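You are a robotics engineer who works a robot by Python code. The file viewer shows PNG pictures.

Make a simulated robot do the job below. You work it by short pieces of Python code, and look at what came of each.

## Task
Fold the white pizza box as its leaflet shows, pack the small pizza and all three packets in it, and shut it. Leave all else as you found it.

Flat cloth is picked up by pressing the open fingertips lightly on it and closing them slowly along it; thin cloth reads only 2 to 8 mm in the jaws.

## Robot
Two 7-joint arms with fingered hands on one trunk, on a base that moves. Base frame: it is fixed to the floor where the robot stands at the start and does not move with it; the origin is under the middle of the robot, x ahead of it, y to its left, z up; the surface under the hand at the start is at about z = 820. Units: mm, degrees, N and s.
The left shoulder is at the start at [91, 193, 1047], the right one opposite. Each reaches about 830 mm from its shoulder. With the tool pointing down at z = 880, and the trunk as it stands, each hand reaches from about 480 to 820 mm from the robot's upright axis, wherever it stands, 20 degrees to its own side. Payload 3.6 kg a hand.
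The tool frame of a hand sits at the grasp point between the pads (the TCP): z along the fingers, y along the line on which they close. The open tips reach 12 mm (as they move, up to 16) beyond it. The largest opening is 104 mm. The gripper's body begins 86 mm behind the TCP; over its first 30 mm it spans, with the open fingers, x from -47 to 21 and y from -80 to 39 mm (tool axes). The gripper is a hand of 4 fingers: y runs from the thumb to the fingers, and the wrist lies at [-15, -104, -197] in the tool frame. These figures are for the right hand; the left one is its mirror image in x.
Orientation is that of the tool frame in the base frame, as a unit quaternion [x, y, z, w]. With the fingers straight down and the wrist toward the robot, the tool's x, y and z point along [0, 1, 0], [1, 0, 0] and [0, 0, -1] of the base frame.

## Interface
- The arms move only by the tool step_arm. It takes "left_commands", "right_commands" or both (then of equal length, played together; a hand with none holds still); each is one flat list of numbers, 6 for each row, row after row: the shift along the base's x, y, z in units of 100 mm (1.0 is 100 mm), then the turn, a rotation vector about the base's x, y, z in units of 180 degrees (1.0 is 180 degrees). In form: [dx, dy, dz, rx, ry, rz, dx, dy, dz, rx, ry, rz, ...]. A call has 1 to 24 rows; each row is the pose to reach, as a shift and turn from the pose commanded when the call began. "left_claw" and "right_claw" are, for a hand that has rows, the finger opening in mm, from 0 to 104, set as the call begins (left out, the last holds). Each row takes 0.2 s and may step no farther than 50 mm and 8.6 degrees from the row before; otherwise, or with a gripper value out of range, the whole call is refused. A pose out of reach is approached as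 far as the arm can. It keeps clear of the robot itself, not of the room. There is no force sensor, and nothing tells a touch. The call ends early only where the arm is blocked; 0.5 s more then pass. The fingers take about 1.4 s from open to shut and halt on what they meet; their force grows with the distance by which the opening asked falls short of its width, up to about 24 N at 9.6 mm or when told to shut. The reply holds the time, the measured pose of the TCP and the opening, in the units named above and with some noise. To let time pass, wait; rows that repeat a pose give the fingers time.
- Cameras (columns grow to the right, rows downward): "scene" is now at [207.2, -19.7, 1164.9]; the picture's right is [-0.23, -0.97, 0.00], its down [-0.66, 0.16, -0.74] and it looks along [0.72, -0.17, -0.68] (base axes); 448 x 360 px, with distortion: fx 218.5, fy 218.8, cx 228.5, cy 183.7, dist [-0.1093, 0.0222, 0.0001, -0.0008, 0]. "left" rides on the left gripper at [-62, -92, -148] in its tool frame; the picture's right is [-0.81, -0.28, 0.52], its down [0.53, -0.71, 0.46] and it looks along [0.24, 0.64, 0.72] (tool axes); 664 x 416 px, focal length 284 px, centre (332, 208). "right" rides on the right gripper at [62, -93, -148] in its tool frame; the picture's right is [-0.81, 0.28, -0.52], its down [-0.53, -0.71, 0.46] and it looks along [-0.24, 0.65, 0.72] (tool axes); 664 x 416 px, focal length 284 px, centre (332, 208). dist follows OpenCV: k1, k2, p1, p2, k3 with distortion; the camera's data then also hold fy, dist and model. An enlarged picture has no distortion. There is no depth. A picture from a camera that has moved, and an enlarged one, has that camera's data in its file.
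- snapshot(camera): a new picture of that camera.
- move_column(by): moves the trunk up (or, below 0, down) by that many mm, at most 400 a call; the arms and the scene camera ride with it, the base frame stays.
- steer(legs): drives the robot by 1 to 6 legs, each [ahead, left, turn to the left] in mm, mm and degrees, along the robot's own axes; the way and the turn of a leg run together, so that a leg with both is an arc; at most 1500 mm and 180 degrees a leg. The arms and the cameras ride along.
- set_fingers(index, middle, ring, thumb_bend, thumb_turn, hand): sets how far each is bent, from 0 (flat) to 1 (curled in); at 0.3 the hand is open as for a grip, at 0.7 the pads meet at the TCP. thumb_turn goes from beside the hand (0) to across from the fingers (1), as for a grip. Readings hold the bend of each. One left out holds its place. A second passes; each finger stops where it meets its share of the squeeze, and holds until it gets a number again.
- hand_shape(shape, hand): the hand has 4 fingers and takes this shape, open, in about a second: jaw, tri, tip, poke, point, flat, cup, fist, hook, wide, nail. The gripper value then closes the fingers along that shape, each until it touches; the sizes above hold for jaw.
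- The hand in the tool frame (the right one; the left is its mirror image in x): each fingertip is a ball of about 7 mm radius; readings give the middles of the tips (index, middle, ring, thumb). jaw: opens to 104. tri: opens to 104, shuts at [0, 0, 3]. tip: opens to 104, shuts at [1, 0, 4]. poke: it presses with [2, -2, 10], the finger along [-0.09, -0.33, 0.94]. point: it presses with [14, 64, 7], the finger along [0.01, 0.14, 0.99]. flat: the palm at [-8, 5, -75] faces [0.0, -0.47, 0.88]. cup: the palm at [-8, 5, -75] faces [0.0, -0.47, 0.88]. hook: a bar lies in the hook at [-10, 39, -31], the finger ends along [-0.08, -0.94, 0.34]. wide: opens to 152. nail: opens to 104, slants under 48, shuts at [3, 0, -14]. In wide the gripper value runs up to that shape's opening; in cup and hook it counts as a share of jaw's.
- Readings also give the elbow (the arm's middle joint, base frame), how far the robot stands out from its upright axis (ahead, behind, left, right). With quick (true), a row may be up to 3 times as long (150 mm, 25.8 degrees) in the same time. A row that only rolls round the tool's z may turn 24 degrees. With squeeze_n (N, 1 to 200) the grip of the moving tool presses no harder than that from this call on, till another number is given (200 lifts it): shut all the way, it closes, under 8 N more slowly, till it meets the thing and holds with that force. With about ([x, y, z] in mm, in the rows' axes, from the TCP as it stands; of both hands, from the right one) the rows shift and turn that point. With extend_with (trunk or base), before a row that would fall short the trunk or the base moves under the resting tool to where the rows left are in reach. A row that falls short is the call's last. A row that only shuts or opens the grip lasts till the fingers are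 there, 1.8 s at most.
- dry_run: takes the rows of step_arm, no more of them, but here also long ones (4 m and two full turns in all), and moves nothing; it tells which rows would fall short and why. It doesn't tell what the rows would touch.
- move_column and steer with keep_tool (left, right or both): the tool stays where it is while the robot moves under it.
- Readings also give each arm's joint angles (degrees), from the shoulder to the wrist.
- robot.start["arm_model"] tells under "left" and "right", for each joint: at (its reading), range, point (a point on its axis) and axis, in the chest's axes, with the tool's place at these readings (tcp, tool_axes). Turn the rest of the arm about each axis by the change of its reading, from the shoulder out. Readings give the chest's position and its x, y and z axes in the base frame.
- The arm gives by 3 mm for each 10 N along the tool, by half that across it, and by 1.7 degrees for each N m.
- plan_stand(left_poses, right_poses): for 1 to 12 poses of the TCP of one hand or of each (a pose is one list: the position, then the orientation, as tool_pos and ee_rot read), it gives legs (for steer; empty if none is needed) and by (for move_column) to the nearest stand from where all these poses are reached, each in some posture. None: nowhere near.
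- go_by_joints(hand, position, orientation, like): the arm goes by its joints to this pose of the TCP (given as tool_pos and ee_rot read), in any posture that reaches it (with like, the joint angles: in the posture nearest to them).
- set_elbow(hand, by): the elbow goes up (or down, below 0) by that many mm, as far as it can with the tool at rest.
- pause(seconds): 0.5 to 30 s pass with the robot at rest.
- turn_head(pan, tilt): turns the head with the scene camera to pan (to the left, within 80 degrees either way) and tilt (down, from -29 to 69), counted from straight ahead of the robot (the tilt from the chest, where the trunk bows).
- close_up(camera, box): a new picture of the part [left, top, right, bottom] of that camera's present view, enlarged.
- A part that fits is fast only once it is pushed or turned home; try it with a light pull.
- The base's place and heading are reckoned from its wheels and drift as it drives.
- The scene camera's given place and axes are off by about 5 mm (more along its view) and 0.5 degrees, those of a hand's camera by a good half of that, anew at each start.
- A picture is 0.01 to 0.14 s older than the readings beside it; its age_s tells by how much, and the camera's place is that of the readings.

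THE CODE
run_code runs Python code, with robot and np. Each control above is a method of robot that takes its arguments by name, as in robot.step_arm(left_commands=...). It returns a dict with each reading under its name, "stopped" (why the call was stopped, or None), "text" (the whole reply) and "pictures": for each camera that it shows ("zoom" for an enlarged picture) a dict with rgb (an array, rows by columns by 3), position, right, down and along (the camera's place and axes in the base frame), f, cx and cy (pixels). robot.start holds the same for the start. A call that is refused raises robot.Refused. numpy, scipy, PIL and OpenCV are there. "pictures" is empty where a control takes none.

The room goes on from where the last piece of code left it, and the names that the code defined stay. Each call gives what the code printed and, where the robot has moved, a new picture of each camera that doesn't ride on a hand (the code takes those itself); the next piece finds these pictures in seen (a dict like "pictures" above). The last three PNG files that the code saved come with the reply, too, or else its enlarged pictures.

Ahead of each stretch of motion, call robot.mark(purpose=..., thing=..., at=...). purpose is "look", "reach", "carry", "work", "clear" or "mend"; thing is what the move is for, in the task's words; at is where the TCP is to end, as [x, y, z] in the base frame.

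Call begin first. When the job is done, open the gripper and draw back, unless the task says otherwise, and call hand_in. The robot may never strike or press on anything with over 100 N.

Request:
begin()

```text
The code runs in /workdir/runs/start0.
t: 0.0
left_tool_pos: [595.4, 87.6, 964.3]
left_ee_rot: [0.707, 0.707, 0.0, 0.001]
left_grip_width: 103.8
left_shape: jaw
left_bend: [0.3, 0.3, 0.3, 0.3, 0.97]
left_fingertips: [[-6.5, 57.8, 3.3], [11.1, 58.5, 4.1], [27.2, 59.2, 0.3], [0.2, -59.0, 1.5]]
left_joint angles: [102.8, 17.3, -35.0, 101.4, 33.5, -115.2, 41.2]
left_elbow: [382.5, 267.0, 952.2]
right_tool_pos: [445.7, -363.6, 1004.1]
right_ee_rot: [0.707, 0.707, 0.0, 0.001]
right_grip_width: 103.3
right_shape: jaw
right_bend: [0.3, 0.3, 0.3, 0.3, 0.97]
right_fingertips: [[5.9, 58.1, 3.6], [-10.9, 59.2, 3.6], [-27.7, 59.5, 0.8], [0.3, -59.6, 1.8]]
right_joint angles: [57.3, 116.2, -7.6, 120.9, 102.0, -57.3, 29.1]
right_elbow: [66.3, -472.0, 1184.3]
trunk travel left (down, up): [-275.0, 261.0]
robot x, y, heading: [-3.2, 0.1, 0.1]
stands out: [671.0, 288.0, 340.0, 550.0]
chest position: [74.9, -0.2, 1058.5]
chest axes: [[0.8142, 0.0, -0.5806], [0.0, 1.0, 0.0], [0.5806, 0.0, 0.8142]]
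head pan, tilt: [-13.3, 42.7]
at 0 s; pictures: scene
```

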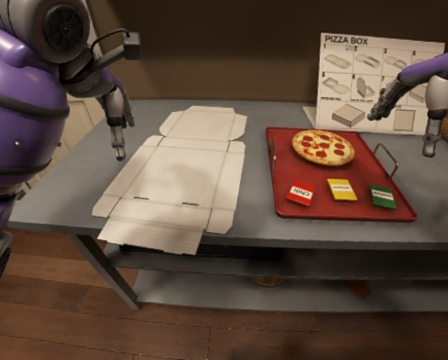

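```python
from PIL import Image
import cv2
print(robot.start.keys())
print(robot.start['text'])
def save(p,name,scale=1):
    im=Image.fromarray(p['rgb'])
    if scale!=1: im=im.resize((int(im.width*scale),int(im.height*scale)),Image.LANCZOS)
    im.save(name)
r=robot.close_up(camera='scene',box=[310,25,448,140])
print(r['text']); print({k:(v if k!='rgb' else v.shape) for k,v in r['pictures']['zoom'].items()})
save(r['pictures']['zoom'],'z1.png')
r=robot.close_up(camera='scene',box=[80,95,260,265])
zbox=r['pictures']['zoom']
save(zbox,'z2.png')
r=robot.snapshot(camera='right')
print(r['pictures'].keys())
save(r['pictures']['right'],'r.png')
```

```text
dict_keys(['stopped', 'text', 't', 'left_tool_pos', 'left_ee_rot', 'left_grip_width', 'left_shape', 'left_bend', 'left_fingertips', 'left_joint angles', 'left_elbow', 'right_tool_pos', 'right_ee_rot', 'right_grip_width', 'right_shape', 'right_bend', 'right_fingertips', 'right_joint angles', 'right_elbow', 'trunk travel left (down, up)', 'robot x, y, heading', 'stands out', 'chest position', 'chest axes', 'head pan, tilt', 'pictures', 'arm_model'])
t: 0.0
left_tool_pos: [595.4, 87.6, 964.3]
left_ee_rot: [0.707, 0.707, 0.0, 0.001]
left_grip_width: 103.8
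left_shape: jaw
left_bend: [0.3, 0.3, 0.3, 0.3, 0.97]
left_fingertips: [[-6.5, 57.8, 3.3], [11.1, 58.5, 4.1], [27.2, 59.2, 0.3], [0.2, -59.0, 1.5]]
left_joint angles: [102.8, 17.3, -35.0, 101.4, 33.5, -115.2, 41.2]
left_elbow: [382.5, 267.0, 952.2]
right_tool_pos: [445.7, -363.6, 1004.1]
right_ee_rot: [0.707, 0.707, 0.0, 0.001]
right_grip_width: 103.3
right_shape: jaw
right_bend: [0.3, 0.3, 0.3, 0.3, 0.97]
right_fingertips: [[5.9, 58.1, 3.6], [-10.9, 59.2, 3.6], [-27.7, 59.5, 0.8], [0.3, -59.6, 1.8]]
right_joint angles: [57.3, 116.2, -7.6, 120.9, 102.0, -57.3, 29.1]
right_elbow: [66.3, -472.0, 1184.3]
trunk travel left (down, up): [-275.0, 261.0]
robot x, y, heading: [-3.2, 0.1, 0.1]
stands out: [671.0, 288.0, 340.0, 550.0]
chest position: [74.9, -0.2, 1058.5]
chest axes: [[0.8142, 0.0, -0.5806], [0.0, 1.0, 0.0], [0.5806, 0.0, 0.8142]]
head pan, tilt: [-13.3, 42.7]
2.59 times; it has an f, cx and cy of its own
{'position': array([ 207.2,  -19.7, 1164.9]), 'right': array([-0.2295, -0.9733,  0.    ]), 'down': array([-0.6598,  0.1556, -0.7352]), 'along': array([ 0.7155, -0.1687, -0.6779]), 'f': 566.6, 'cx': -212.6, 'cy': 473.9, 'age_s': 0.08, 'rgb': (358, 448, 3)}
dict_keys(['right'])
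at 0 s; pictures: z1.png, z2.png, r.png
```

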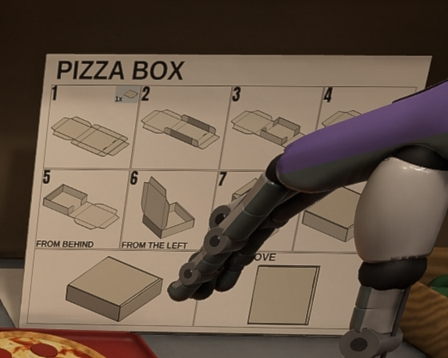

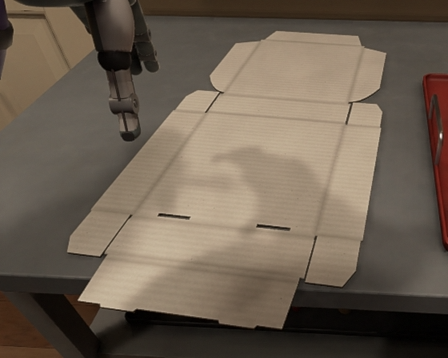

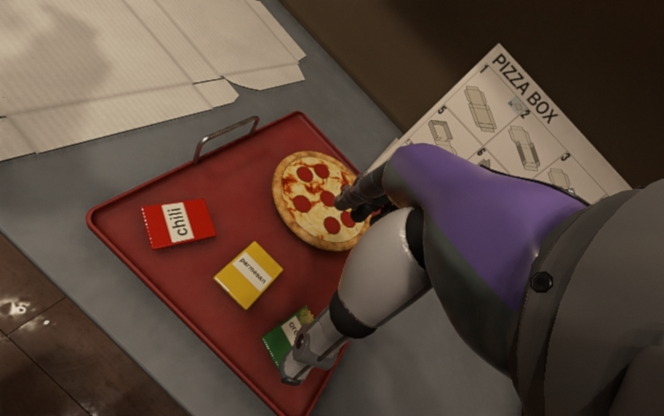

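```python
r=robot.close_up(camera='scene',box=[318,45,388,100]); save(r['pictures']['zoom'],'z1.png',2)
r=robot.close_up(camera='scene',box=[318,70,388,130]); save(r['pictures']['zoom'],'z2.png',2)
r=robot.snapshot(camera='left'); L0=r['pictures']['left']; save(L0,'l.png',1.5)
R0=robot.snapshot(camera='right')['pictures']['right']
S0=robot.snapshot(camera='scene')['pictures']['scene']
print({k:(v if k!='rgb' else v.shape) for k,v in S0.items()})
print(robot.start['arm_model'])
```

```text
{'position': array([ 207.2,  -19.7, 1164.9]), 'right': array([-0.2295, -0.9733,  0.    ]), 'down': array([-0.6598,  0.1556, -0.7352]), 'along': array([ 0.7155, -0.1687, -0.6779]), 'f': 218.5, 'cx': 228.5, 'cy': 183.7, 'fy': 218.8, 'dist': array([-1.093e-01,  2.220e-02,  1.000e-04, -8.000e-04,  0.000e+00]), 'model': 'radial', 'age_s': 0.08, 'rgb': (360, 448, 3)}
{'left': {'at': [102.84, 17.26, -35.04, 101.43, 33.5, -115.15, 41.19], 'range': [[-66.0, 170.0], [-23.0, 147.0], [-147.0, 147.0], [2.0, 144.0], [-164.0, 164.0], [-115.0, 115.0], [-172.0, 172.0]], 'point': [[20.0, 124.6, 0.0], [20.0, 192.6, 0.0], [107.2, 220.4, 19.9], [310.0, 269.2, 90.6], [318.1, 219.5, 173.2], [278.9, 102.8, 325.4], [331.4, 102.8, 308.9]], 'axis': [[0.0, -1.0, 0.0], [-0.2223, 0.0, 0.975], [-0.9311, -0.2966, -0.2123], [0.3644, -0.7819, -0.5058], [0.2001, 0.5962, -0.7775], [-0.1981, -0.7525, -0.6281], [-0.9536, -0.0002, 0.301]], 'slides': [False, False, False, False, False, False, False], 'tcp': [478.5, 87.8, 225.4], 'tool_axes': [[-0.0002, 1.0, 0.0], [0.8143, 0.0001, 0.5804], [0.5804, 0.0001, -0.8143]]}, 'right': {'at': [57.3, 116.24, -7.58, 120.87, 101.96, -57.29, 29.15], 'range': [[-66.0, 170.0], [-23.0, 147.0], [-147.0, 147.0], [2.0, 144.0], [-164.0, 164.0], [-115.0, 115.0], [-172.0, 172.0]], 'point': [[20.0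, -124.6, 0.0], [20.0, -192.6, 0.0], [-14.8, -276.6, 22.4], [-77.6, -474.2, 97.0], [-9.5, -459.7, 164.1], [134.6, -379.4, 269.6], [187.0, -379.4, 253.1]], 'axis': [[0.0, -1.0, 0.0], [-0.5402, 0.0, -0.8415], [-0.3721, -0.897, 0.2388], [-0.677, 0.4383, 0.5913], [0.736, 0.4101, 0.5386], [0.1466, -0.8733, 0.4646], [0.9538, 0.0003, -0.3004]], 'slides': [False, False, False, False, False, False, False], 'tcp': [334.2, -364.3, 169.7], 'tool_axes': [[-0.0003, 1.0, 0.0], [0.8139, 0.0003, 0.581], [0.581, 0.0001, -0.8139]]}}
at 0 s; pictures: z1.png, z2.png, l.png
```

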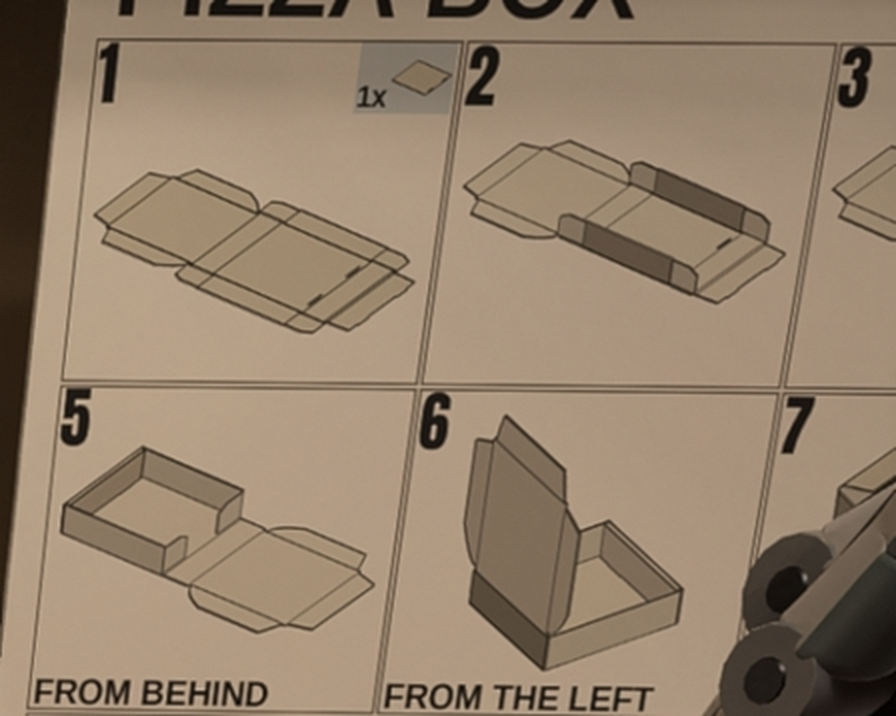

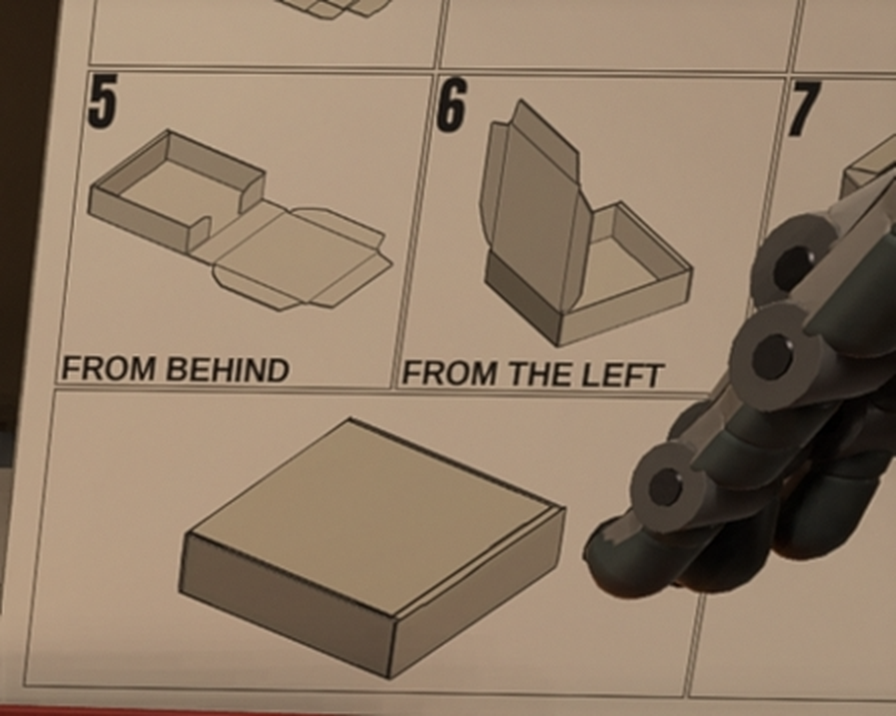

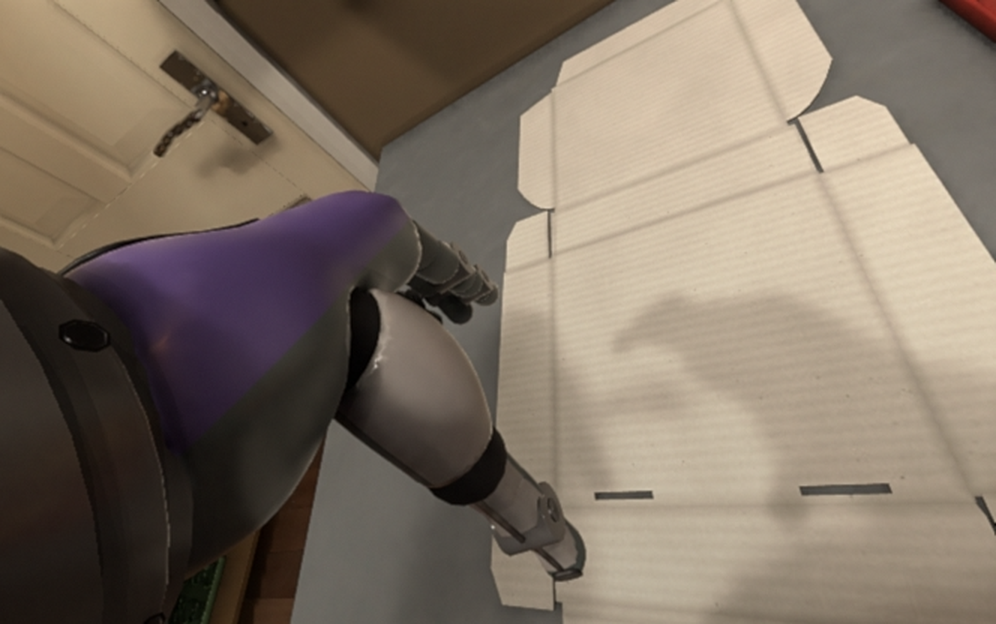

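```python
r=robot.close_up(camera='scene',box=[378,45,448,100]); save(r['pictures']['zoom'],'z1.png',2)
r=robot.close_up(camera='right',box=[400,40,640,220]); save(r['pictures']['zoom'],'z2.png',1.5)
r=robot.close_up(camera='scene',box=[85,160,245,265]); ZA=r['pictures']['zoom']; save(ZA,'z3.png',2)
```

```text
at 0 s; pictures: z1.png, z2.png, z3.png
```

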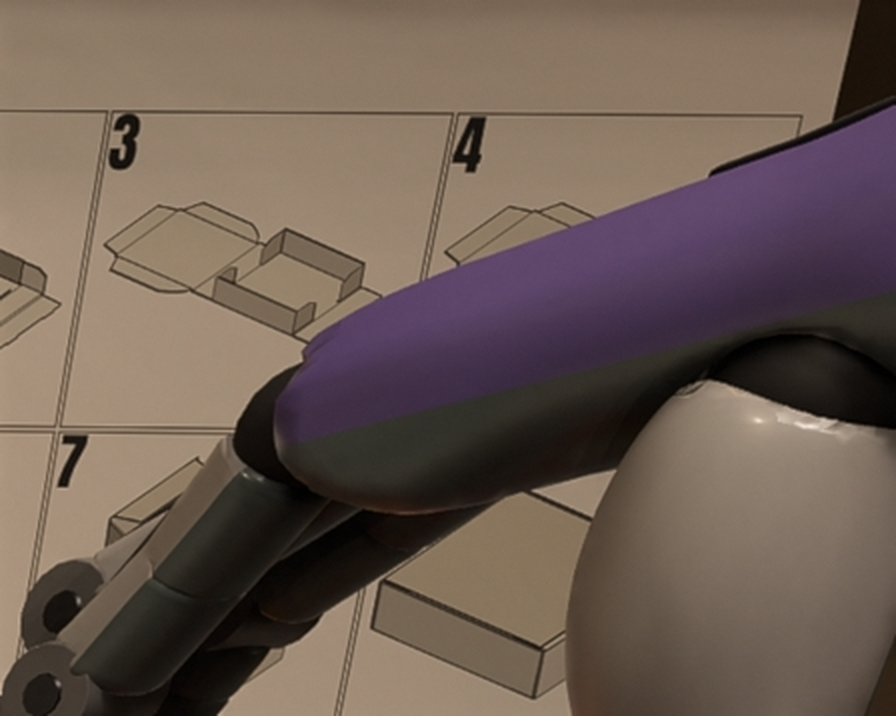

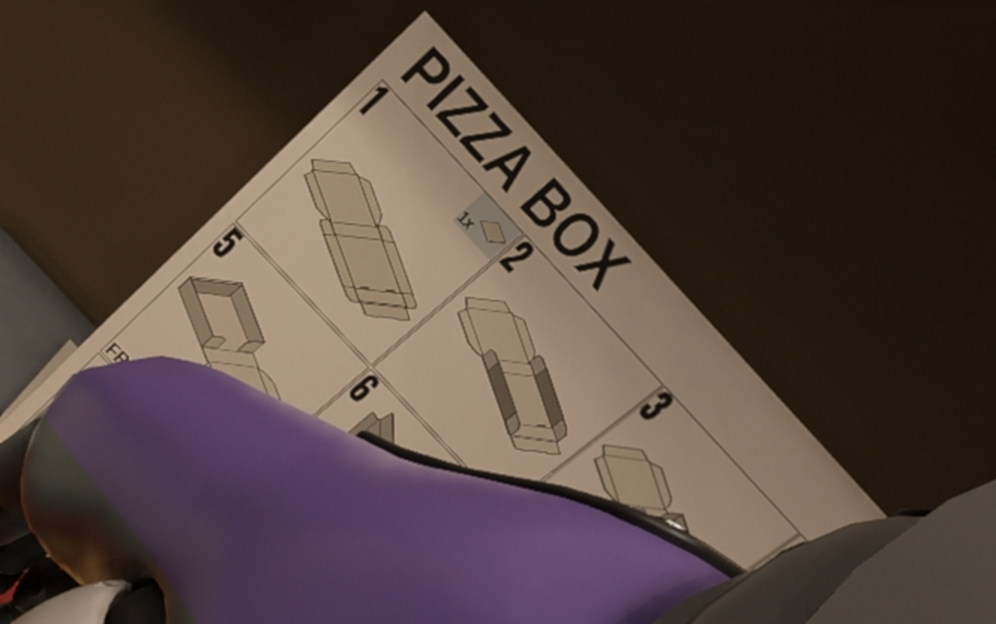

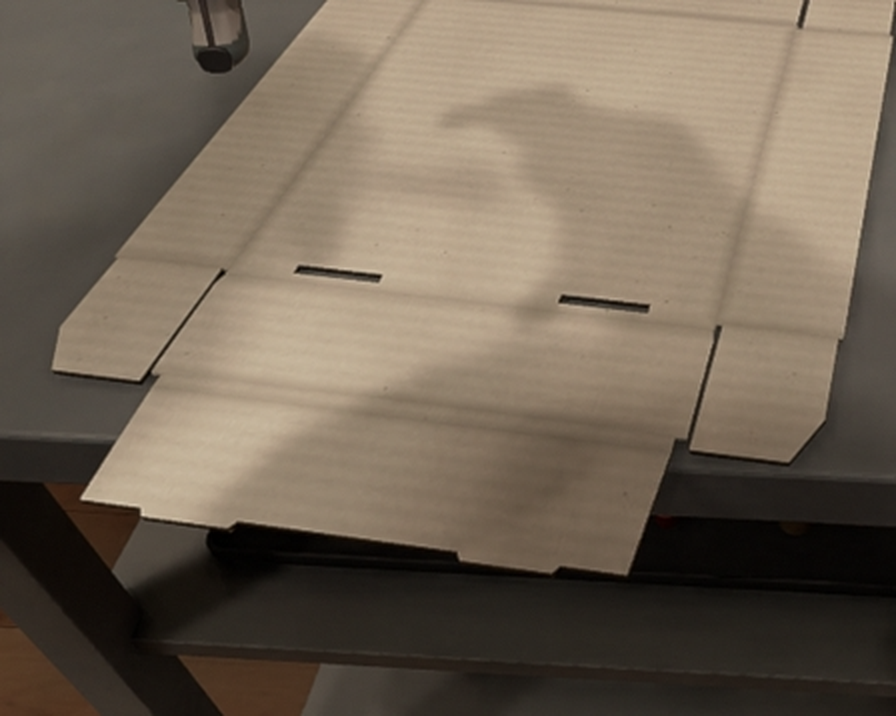

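```python
import numpy as np, cv2
from PIL import Image, ImageDraw
from scipy.spatial.transform import Rotation as Rot
def proj(p,P):
    P=np.asarray(P,float); d=P-np.asarray(p['position'])
    x=d@np.asarray(p['right']); y=d@np.asarray(p['down']); z=d@np.asarray(p['along'])
    z=np.where(z<1,np.nan,z)
    a=x/z;b=y/z
    if 'dist' in p and p['dist'] is not None:
        k1,k2,p1,p2,k3=p['dist']; r2=a*a+b*b
        s=1+k1*r2+k2*r2*r2+k3*r2**3
        a,b=a*s+2*p1*a*b+p2*(r2+2*a*a), b*s+p1*(r2+2*b*b)+2*p2*a*b
    return np.stack([p['f']*a+p['cx'],p.get('fy',p['f'])*b+p['cy']],-1)
def ray(p,uv):
    u,v=uv
    a=(u-p['cx'])/p['f']; b=(v-p['cy'])/p.get('fy',p['f'])
    if 'dist' in p and p['dist'] is not None:
        a,b=cv2.undistortPoints(np.array([[[a,b]]],float),np.eye(3),np.array(p['dist'],float))[0,0]
    d=a*np.asarray(p['right'])+b*np.asarray(p['down'])+np.asarray(p['along'])
    return np.asarray(p['position'],float),d/np.linalg.norm(d)
def onz(p,uv,z):
    o,d=ray(p,uv); return o+d*(z-o[2])/d[2]
def tri(*obs):
    A=np.zeros((3,3));b=np.zeros(3);rs=[]
    for p,uv in obs:
        o,d=ray(p,uv); M=np.eye(3)-np.outer(d,d); A+=M;b+=M@o; rs.append((o,M))
    X=np.linalg.solve(A,b)
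    return X,[round(float(np.linalg.norm(M@(X-o))),1) for o,M in rs]
def ortho(p,z,x0,x1,y0,y1,s=2,grid=50,gain=1.0):
    # picture: up=+x, left=+y
    xs=x1-np.arange(int((x1-x0)*s))/s; ys=y1-np.arange(int((y1-y0)*s))/s
    X,Y=np.meshgrid(xs,ys,indexing='ij')
    uv=proj(p,np.stack([X,Y,np.full_like(X,z)],-1)).astype(np.float32)
    uv=np.nan_to_num(uv,nan=-1)
    im=cv2.remap(p['rgb'],uv[...,0],uv[...,1],cv2.INTER_CUBIC)
    im=np.clip(im*gain,0,255).astype(np.uint8)
    im=Image.fromarray(im); d=ImageDraw.Draw(im)
    if grid:
        for x in range(int(np.ceil(x0/grid)*grid),int(x1),grid):
            for y in range(int(np.ceil(y0/grid)*grid),int(y1),grid):
                u=(y1-y)*s;v=(x1-x)*s
                d.line([u-3,v,u+3,v],fill=(0,255,255)); d.line([u,v-3,u,v+3],fill=(0,255,255))
            d.text((2,(x1-x)*s-5),str(x),fill=(255,255,0))
        for y in range(int(np.ceil(y0/grid)*grid),int(y1),grid):
            d.text(((y1-y)*s-8,2),str(y),fill=(255,255,0))
    return im
ortho(zbox,823,330,1080,-160,240,1.6,gain=1.3).save('o1.png')
ortho(L0,823,330,1080,-160,240,1.6).save('o2.png')
ortho(S0,823,300,1150,-750,300,1.0,gain=1.3).save('o3.png')
```

```text
at 0 s; pictures: o1.png, o2.png, o3.png
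```

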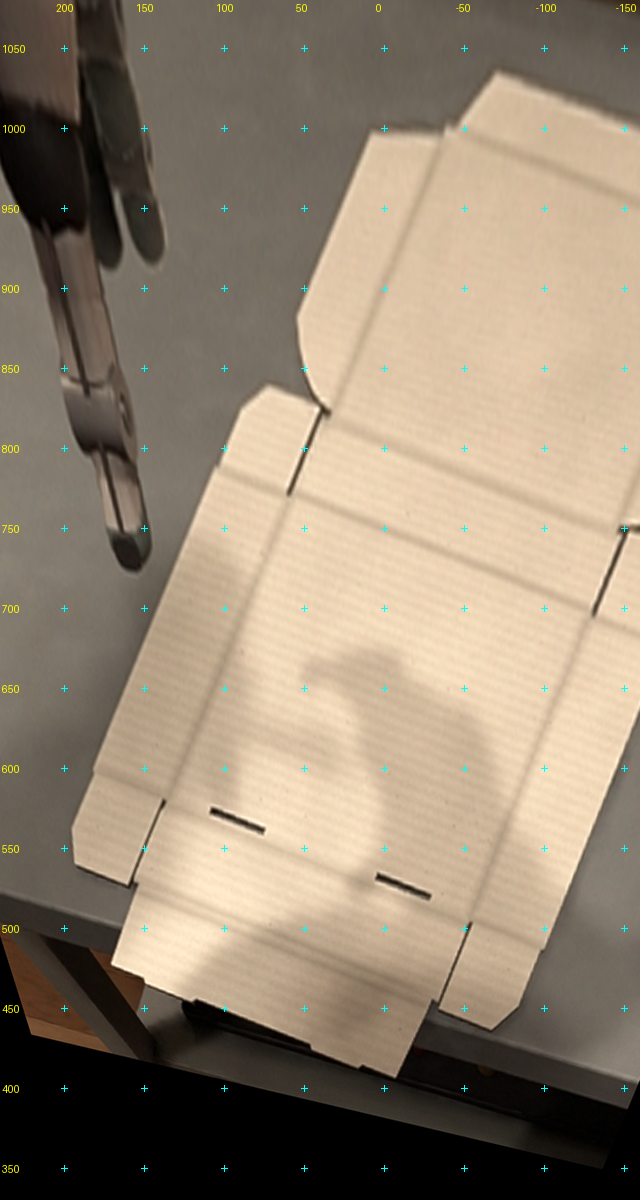

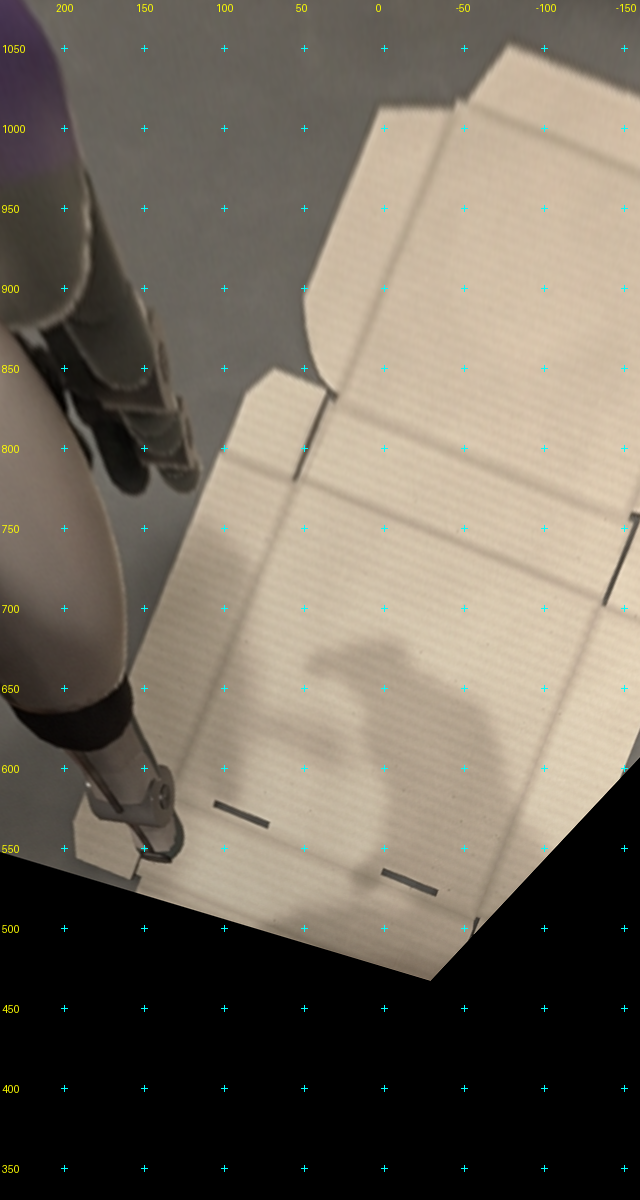

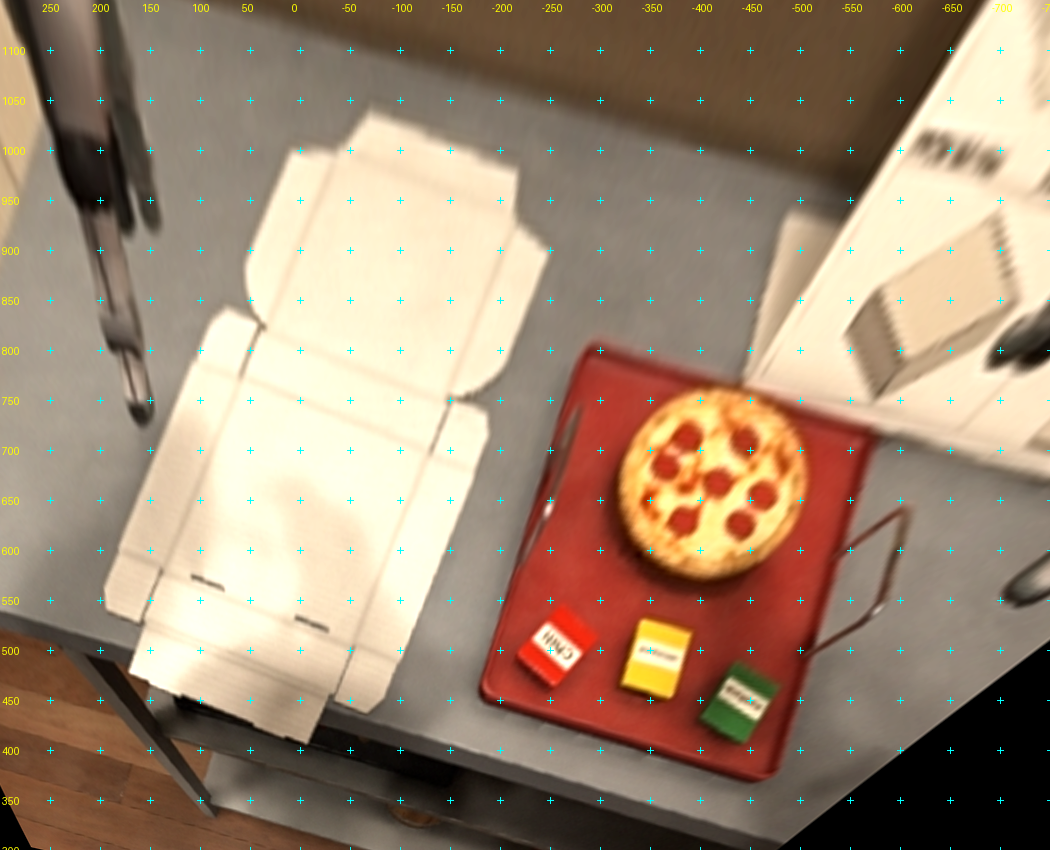

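```python
def zoom(cam,box,name=None,scale=1):
    p=robot.close_up(camera=cam,box=[int(b) for b in box])['pictures']['zoom']
    if name: save(p,name,scale)
    return p
a=zoom('left',[300,300,430,400],'z1.png',1.3)
b=zoom('scene',[95,105,160,170],'z2.png',2)
c=zoom('right',[130,20,330,145],'z3.png',1.5)
print(a['f'],b['f'],c['f'],a['rgb'].shape,b['rgb'].shape)
```

```text
1183.6 1132.4 944.6 (416, 664, 3) (358, 448, 3)
at 0 s; pictures: z1.png, z2.png, z3.png
```

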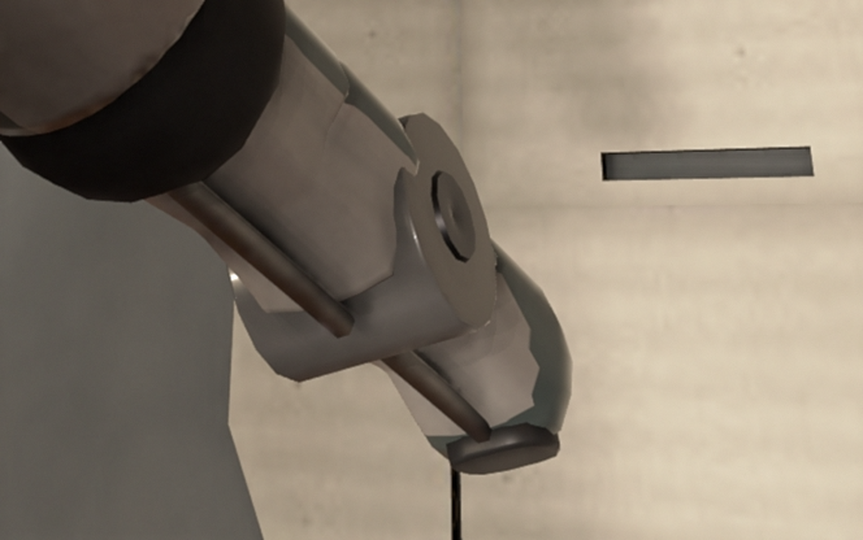

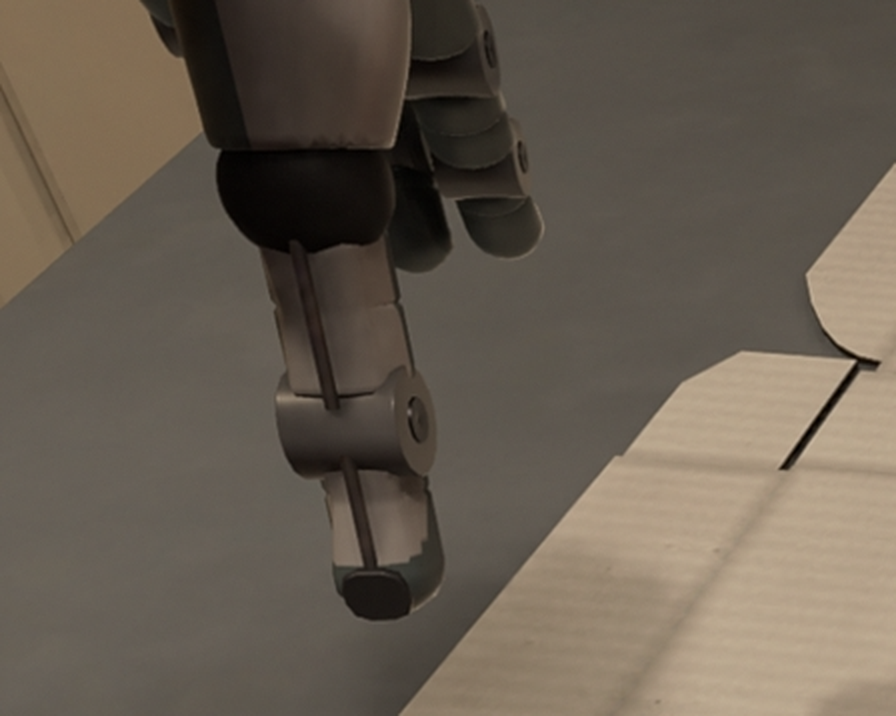

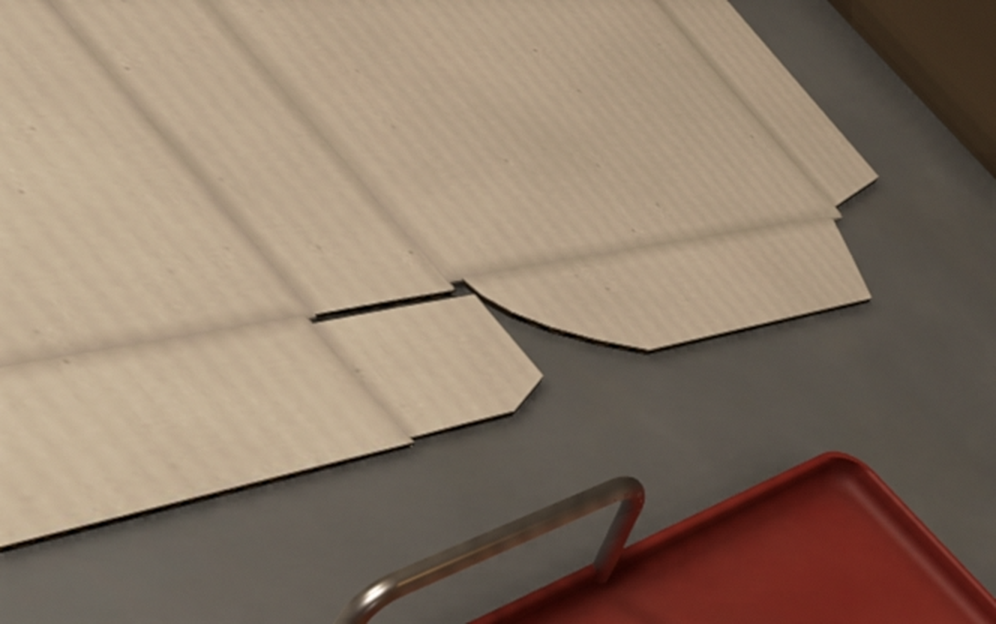

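```python
def mosaic(cam,full,pts,f=5):
    # list of zoom tiles that cover the 3d points
    uv=proj(full,np.array(pts)); H,W=full['rgb'].shape[:2]
    uv=uv[~np.isnan(uv).any(1)]
    l,t=np.maximum(uv.min(0)-5,0); r,b=np.minimum(uv.max(0)+5,[W,H])
    w,h=W/f,H/f; tiles=[]
    nx=max(1,int(np.ceil((r-l)/(w*0.85)))); ny=max(1,int(np.ceil((b-t)/(h*0.85))))
    for x in np.linspace(l,max(l,r-w),nx):
        for y in np.linspace(t,max(t,b-h),ny):
            x=min(x,W-w); y=min(y,H-h)
            tiles.append(zoom(cam,[x,y,x+w,y+h]))
    return tiles
def rectify(tiles,O,ea,eb,a0,a1,b0,b1,s=2,grid=50,gain=1.0):
    # picture up=+a, left=+b
    A,B=np.meshgrid(a1-np.arange(int((a1-a0)*s))/s,b1-np.arange(int((b1-b0)*s))/s,indexing='ij')
    P=np.asarray(O)+A[...,None]*np.asarray(ea)+B[...,None]*np.asarray(eb)
    out=np.zeros(A.shape+(3,),np.uint8); best=np.full(A.shape,0.0)
    for p in tiles:
        uv=np.nan_to_num(proj(p,P).astype(np.float32),nan=-1); H,W=p['rgb'].shape[:2]
        m=np.minimum(np.minimum(uv[...,0],W-1-uv[...,0]),np.minimum(uv[...,1],H-1-uv[...,1]))
        im=cv2.remap(p['rgb'],uv[...,0],uv[...,1],cv2.INTER_LINEAR)
        k=m>best; out[k]=im[k]; best[k]=m[k]
    im=Image.fromarray(np.clip(out*gain,0,255).astype(np.uint8)); d=ImageDraw.Draw(im)
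    if grid:
        for x in range(int(np.ceil(a0/grid)*grid),int(a1),grid):
            for y in range(int(np.ceil(b0/grid)*grid),int(b1),grid):
                u=(b1-y)*s;v=(a1-x)*s
                d.line([u-3,v,u+3,v],fill=(0,255,255)); d.line([u,v-3,u,v+3],fill=(0,255,255))
            d.text((2,(a1-x)*s-5),str(x),fill=(255,255,0))
        for y in range(int(np.ceil(b0/grid)*grid),int(b1),grid):
            d.text(((b1-y)*s-8,2),str(y),fill=(255,255,0))
    return im
th=np.radians(-21.8); EU=np.array([np.cos(th),np.sin(th),0]); EV=np.array([-np.sin(th),np.cos(th),0]); EZ=np.array([0,0,1.])
O=np.array([541.5,41.5,822.])
def B(u,v,w=0): return O+u*EU+v*EV+w*EZ
pts=[B(u,v) for u in np.linspace(-120,510,8) for v in np.linspace(-165,165,5)]
TS=mosaic('scene',S0,pts,5); TL=mosaic('left',L0,pts,3); TR=mosaic('right',R0,pts,4)
print(len(TS),len(TL),len(TR))
for n,T in (('a',TS),('b',TL),('c',TR)):
    rectify(T,O,EU,EV,-130,520,-180,180,2,gain=1.15).save('o%s.png'%n)
```

```text
9 8 9
at 0 s; pictures: oa.png, ob.png, oc.png
```

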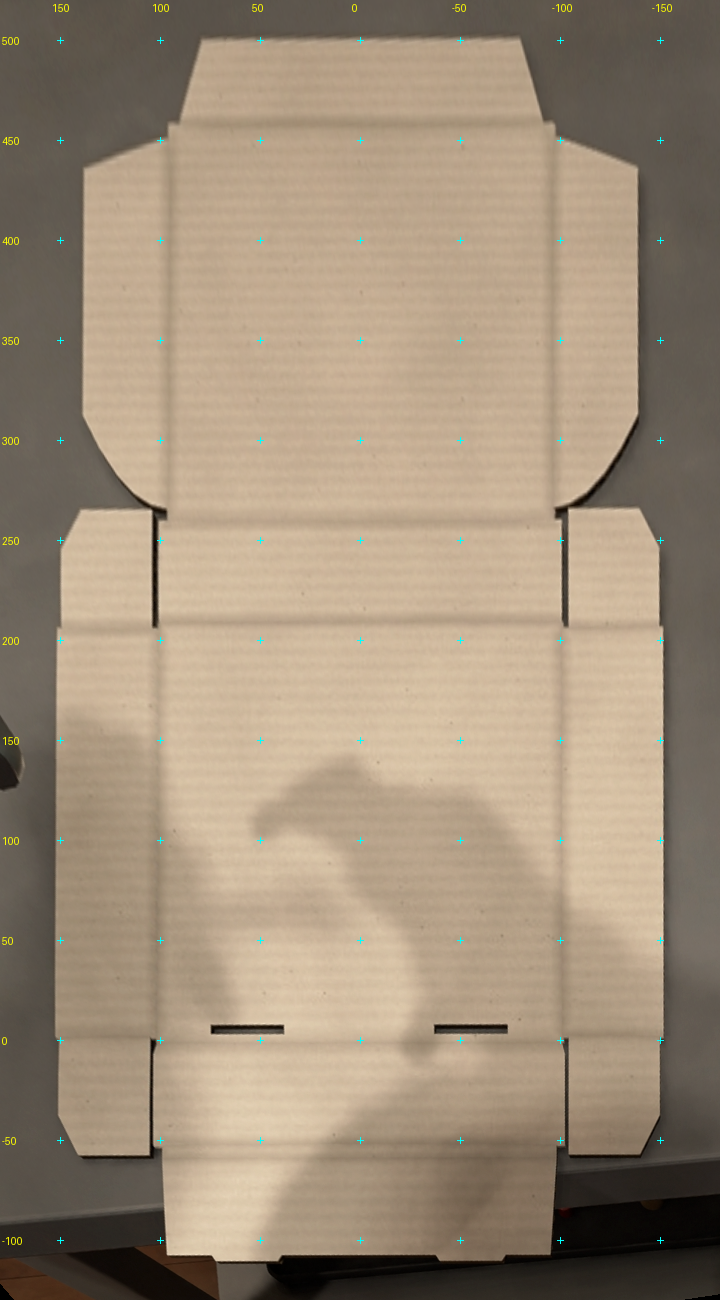

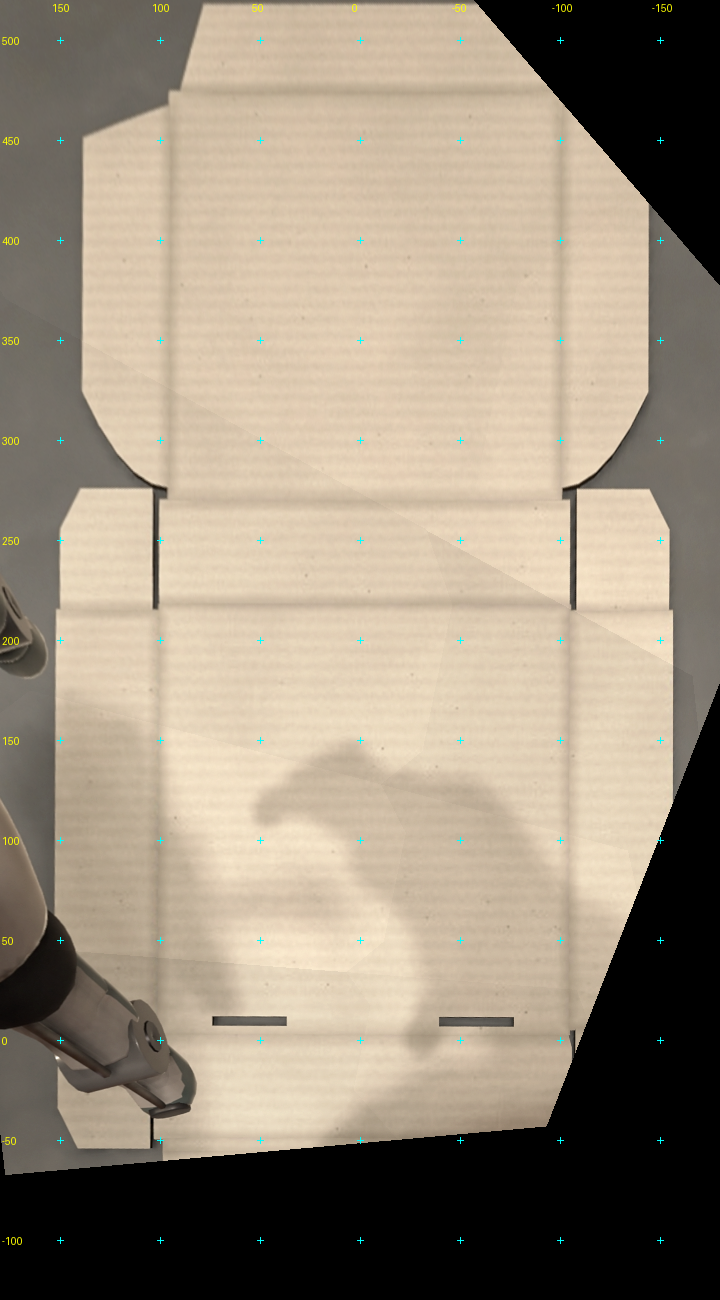

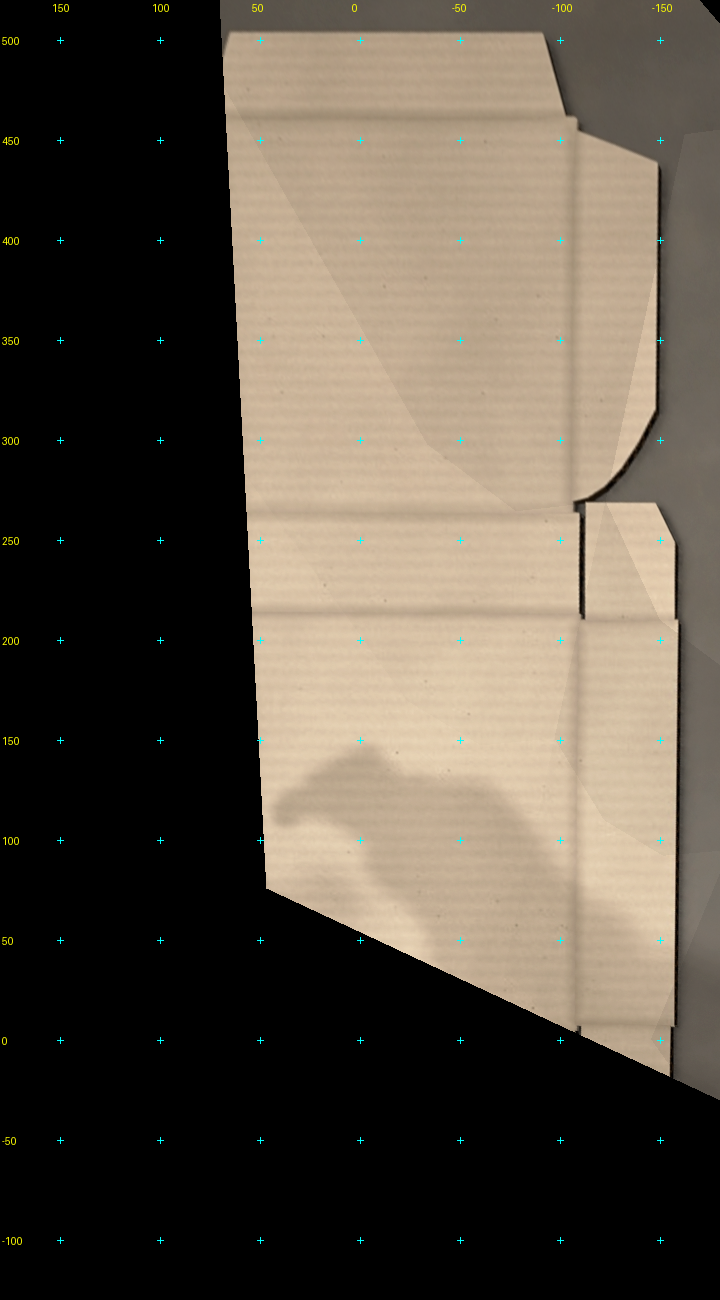

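```python
from scipy.optimize import least_squares
O0,EU0,EV0=O.copy(),EU.copy(),EV.copy()
def px2P(px): return O0+(520-px[1]/2)*EU0+(180-px[0]/2)*EV0
obs={'scene':{('swf',1):(55.5,1037),('swf',-1):(663.5,1038),('swb',1):(57,627),('swb',-1):(663,626.5),('fe',1):(150,1156),('fe',-1):(569,1155),
 ('be',1):(152.5,510),('be',-1):(568.5,509),('c1',1):(81,510),('c2',1):(61,548),('c1',-1):(640,508.5),('c2',-1):(659,548),
 ('so',1):(211,1025),('si',1):(284,1025),('si',-1):(434.5,1024.5),('so',-1):(507.5,1024.5),('lc',1):(168,123),('lc',-1):(555,122.5),
 ('lf',1):(84,168),('lf',-1):(638,167),('ff',1):(202,38),('ff',-1):(520,37),('kn',1):(83,414),('kn',-1):(639,414),('iw',1):(166,1255),('iw',-1):(551,1255)},
'left':{('swb',1):(56,609),('swb',-1):(673,610),('be',1):(153,488),('be',-1):(577,489),('c1',1):(80,488),('c2',1):(60,528),('c1',-1):(649.5,489),('c2',-1):(669.5,529),
 ('so',1):(212.5,1016.5),('si',1):(287,1016.5),('si',-1):(439,1017),('so',-1):(514,1017),('lc',1):(169,90),('lf',1):(83,137),('ff',1):(203,4),('kn',1):(81.5,391),('kn',-1):(648.5,392),('fe',1):(150.5,1148)},
'right':{('swf',-1):(674.5,1026),('swb',-1):(678,619.5),('be',-1):(585.5,503),('c1',-1):(655.5,503),('c2',-1):(675,543),('lc',-1):(577,117),('lf',-1):(658,162),('ff',1):(230,32),('ff',-1):(543,33),('kn',-1):(655,411)}}
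cams={'scene':S0,'left':L0,'right':R0}
names=sorted({k[0] for k in obs['scene']})
init={n:np.array([520-obs['scene'][(n,1)][1]/2,180-obs['scene'][(n,1)][0]/2]) for n in names}
def camR(p): return np.array([p['right'],p['down'],p['along']]).T
def resid(x,ret=False):
    o=np.array([x[0],x[1],x[2]]); t=x[3]; eu=np.array([np.cos(t),np.sin(t),0]); ev=np.array([-np.sin(t),np.cos(t),0])
    F={n:x[22+2*i:24+2*i] for i,n in enumerate(names)}
    r=[]
    for ci,c in enumerate(cams):
        p=cams[c]; e=x[4+6*ci:10+6*ci]; Rc=camR(p); R2=Rc@Rot.from_rotvec(np.radians(e[3:])).as_matrix(); pos=p['position']+Rc@e[:3]
        for (n,s),px in obs[c].items():
            d=Rc.T@(px2P(px)-p['position']); d=R2@d
            X=pos+d*(o[2]-pos[2])/d[2]
            r+=list((X-(o+F[n][0]*eu+s*F[n][1]*ev))[:2]/0.5)
        k=1 if c=='scene' else 0.55
        r+=list(e[:3]/(np.array([3,3,5])*k))+list(e[3:]/(0.35*k))
    r.append((F['swf'][0]-1.5)/0.01); r.append((o[2]-822.5)/4)
    return np.array(r)
x0=np.r_[O0,th,np.zeros(18),np.concatenate([init[n] for n in names])]
sol=least_squares(resid,x0); x=sol.x
cov=np.linalg.inv(sol.jac.T@sol.jac); sd=np.sqrt(np.diag(cov))
np.set_printoptions(precision=2,suppress=True,linewidth=150)
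print(x[:3],np.degrees(x[3]),sd[:3]); print(x[4:22].reshape(3,6)); print({n:x[22+2*i:24+2*i].round(1).tolist() for i,n in enumerate(names)}); print(np.sqrt(np.mean(sol.fun**2)),np.abs(sol.fun).max())
```

```text
[545.21  39.11 822.91] -22.116186750802875 [1.79 1.56 2.3 ]
[[-0.27 -0.86  2.61  0.26  0.25  0.22]
 [ 1.33  1.43  3.72  0.08  0.    0.13]
 [ 1.2  -1.11 -4.27  0.27 -0.16 -0.02]]
{'be': [266.8, 104.2], 'c1': [266.9, 139.9], 'c2': [247.2, 149.7], 'fe': [-57.6, 104.4], 'ff': [505.4, 79.9], 'iw': [-107.5, 95.9], 'kn': [314.5, 139.2], 'lc': [462.5, 97.2], 'lf': [439.7, 139.1], 'si': [7.6, 37.5], 'so': [7.6, 74.0], 'swb': [207.6, 151.6], 'swf': [1.5, 151.8]}
0.4894513895298304 1.5522098335812446
at 0 s; pictures: none, as the robot has not moved
```

```python
CAL={c:x[4+6*i:10+6*i].copy() for i,c in enumerate(cams)}
FEAT={n:x[22+2*i:24+2*i].copy() for i,n in enumerate(names)}
def setbox(o,t):
    global O,EU,EV,TH
    O=np.array(o,float); TH=t; t=np.radians(t); EU=np.array([np.cos(t),np.sin(t),0]); EV=np.array([-np.sin(t),np.cos(t),0])
setbox(x[:3],np.degrees(x[3]))
def toB(P): d=np.asarray(P)-O; return np.array([d@EU,d@EV,d@EZ]).T
def fix(p,cam):
    q=dict(p); q['cam']=cam; q['raw']=p; e=CAL[cam]; Rc=camR(p); R2=Rc@Rot.from_rotvec(np.radians(e[3:])).as_matrix()
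    q['position']=np.asarray(p['position'])+Rc@e[:3]; q['right'],q['down'],q['along']=R2.T; return q
def snap(cam,name=None,scale=1):
    p=fix(robot.snapshot(camera=cam)['pictures'][cam],cam)
    if name: save(p,name,scale)
    return p
def zoom(cam,box,name=None,scale=1):
    p=fix(robot.close_up(camera=cam,box=[int(b) for b in box])['pictures']['zoom'],cam)
    if name: save(p,name,scale)
    return p
def zoomat(cam,P,size,name=None,scale=1):
    full=snap(cam); uv=proj(full,P); H,W=full['rgb'].shape[:2]
    w=np.clip(full['f']*size/((np.asarray(P)-full['position'])@full['along']),W/6,W); h=w*H/W
    l=np.clip(uv[0]-w/2,0,W-w); t=np.clip(uv[1]-h/2,0,H-h)
    return zoom(cam,[l,t,l+w,t+h],name,scale)
AM=robot.start['arm_model']
def fk(hand,q,allpts=False):
    m=AM[hand]; R=np.eye(3); t=np.zeros(3); pts=[]; axs=[]
    for a,p,q0,qi in zip(m['axis'],m['point'],m['at'],q):
        a=np.array(a);p=np.array(p); pts.append(R@p+t); axs.append(R@a)
        Ri=Rot.from_rotvec(a/np.linalg.norm(a)*np.radians(qi-q0)).as_matrix()
        t=t+R@(p-Ri@p); R=R@Ri
    P=R@np.array(m['tcp'])+t; Rt=R@np.array(m['tool_axes']).T
    return (P,Rt,np.array(pts),np.array(axs)) if allpts else (P,Rt)
ST=robot.start
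def chest(st=None):
    st=st or ST; return np.array(st['chest position']),np.array(st['chest axes']).T
cp,cR=chest()
for h in ('left','right'):
    P,Rt,pts,axs=fk(h,ST[h+'_joint angles'],True); print(cp+cR@P,ST[h+'_tool_pos']); print((cp+pts@cR.T).round(0))
a=zoomat('scene',[640,-390,845],260,'z1.png',2); b=zoomat('right',[640,-390,845],260,'z2.png',1.5)
PZS,PZR=a,b
c=zoomat('scene',[470,-340,835],300,'z3.png',2); PKS=c
```

```text
[595.36  88.22 963.83] [595.4, 87.6, 964.3]
[[  91.  124. 1047.]
 [  91.  192. 1047.]
 [ 174.  220. 1012.]
 [ 380.  269.  952.]
 [ 434.  220. 1015.]
 [ 491.  103. 1161.]
 [ 524.  103. 1117.]]
[ 445.35 -364.2  1002.26] [445.7, -363.6, 1004.1]
[[  91. -125. 1047.]
 [  91. -193. 1047.]
 [  76. -277. 1085.]
 [  68. -474. 1182.]
 [ 163. -460. 1197.]
 [ 341. -380. 1200.]
 [ 374. -379. 1156.]]
at 0 s; pictures: z1.png, z2.png, z3.png
```

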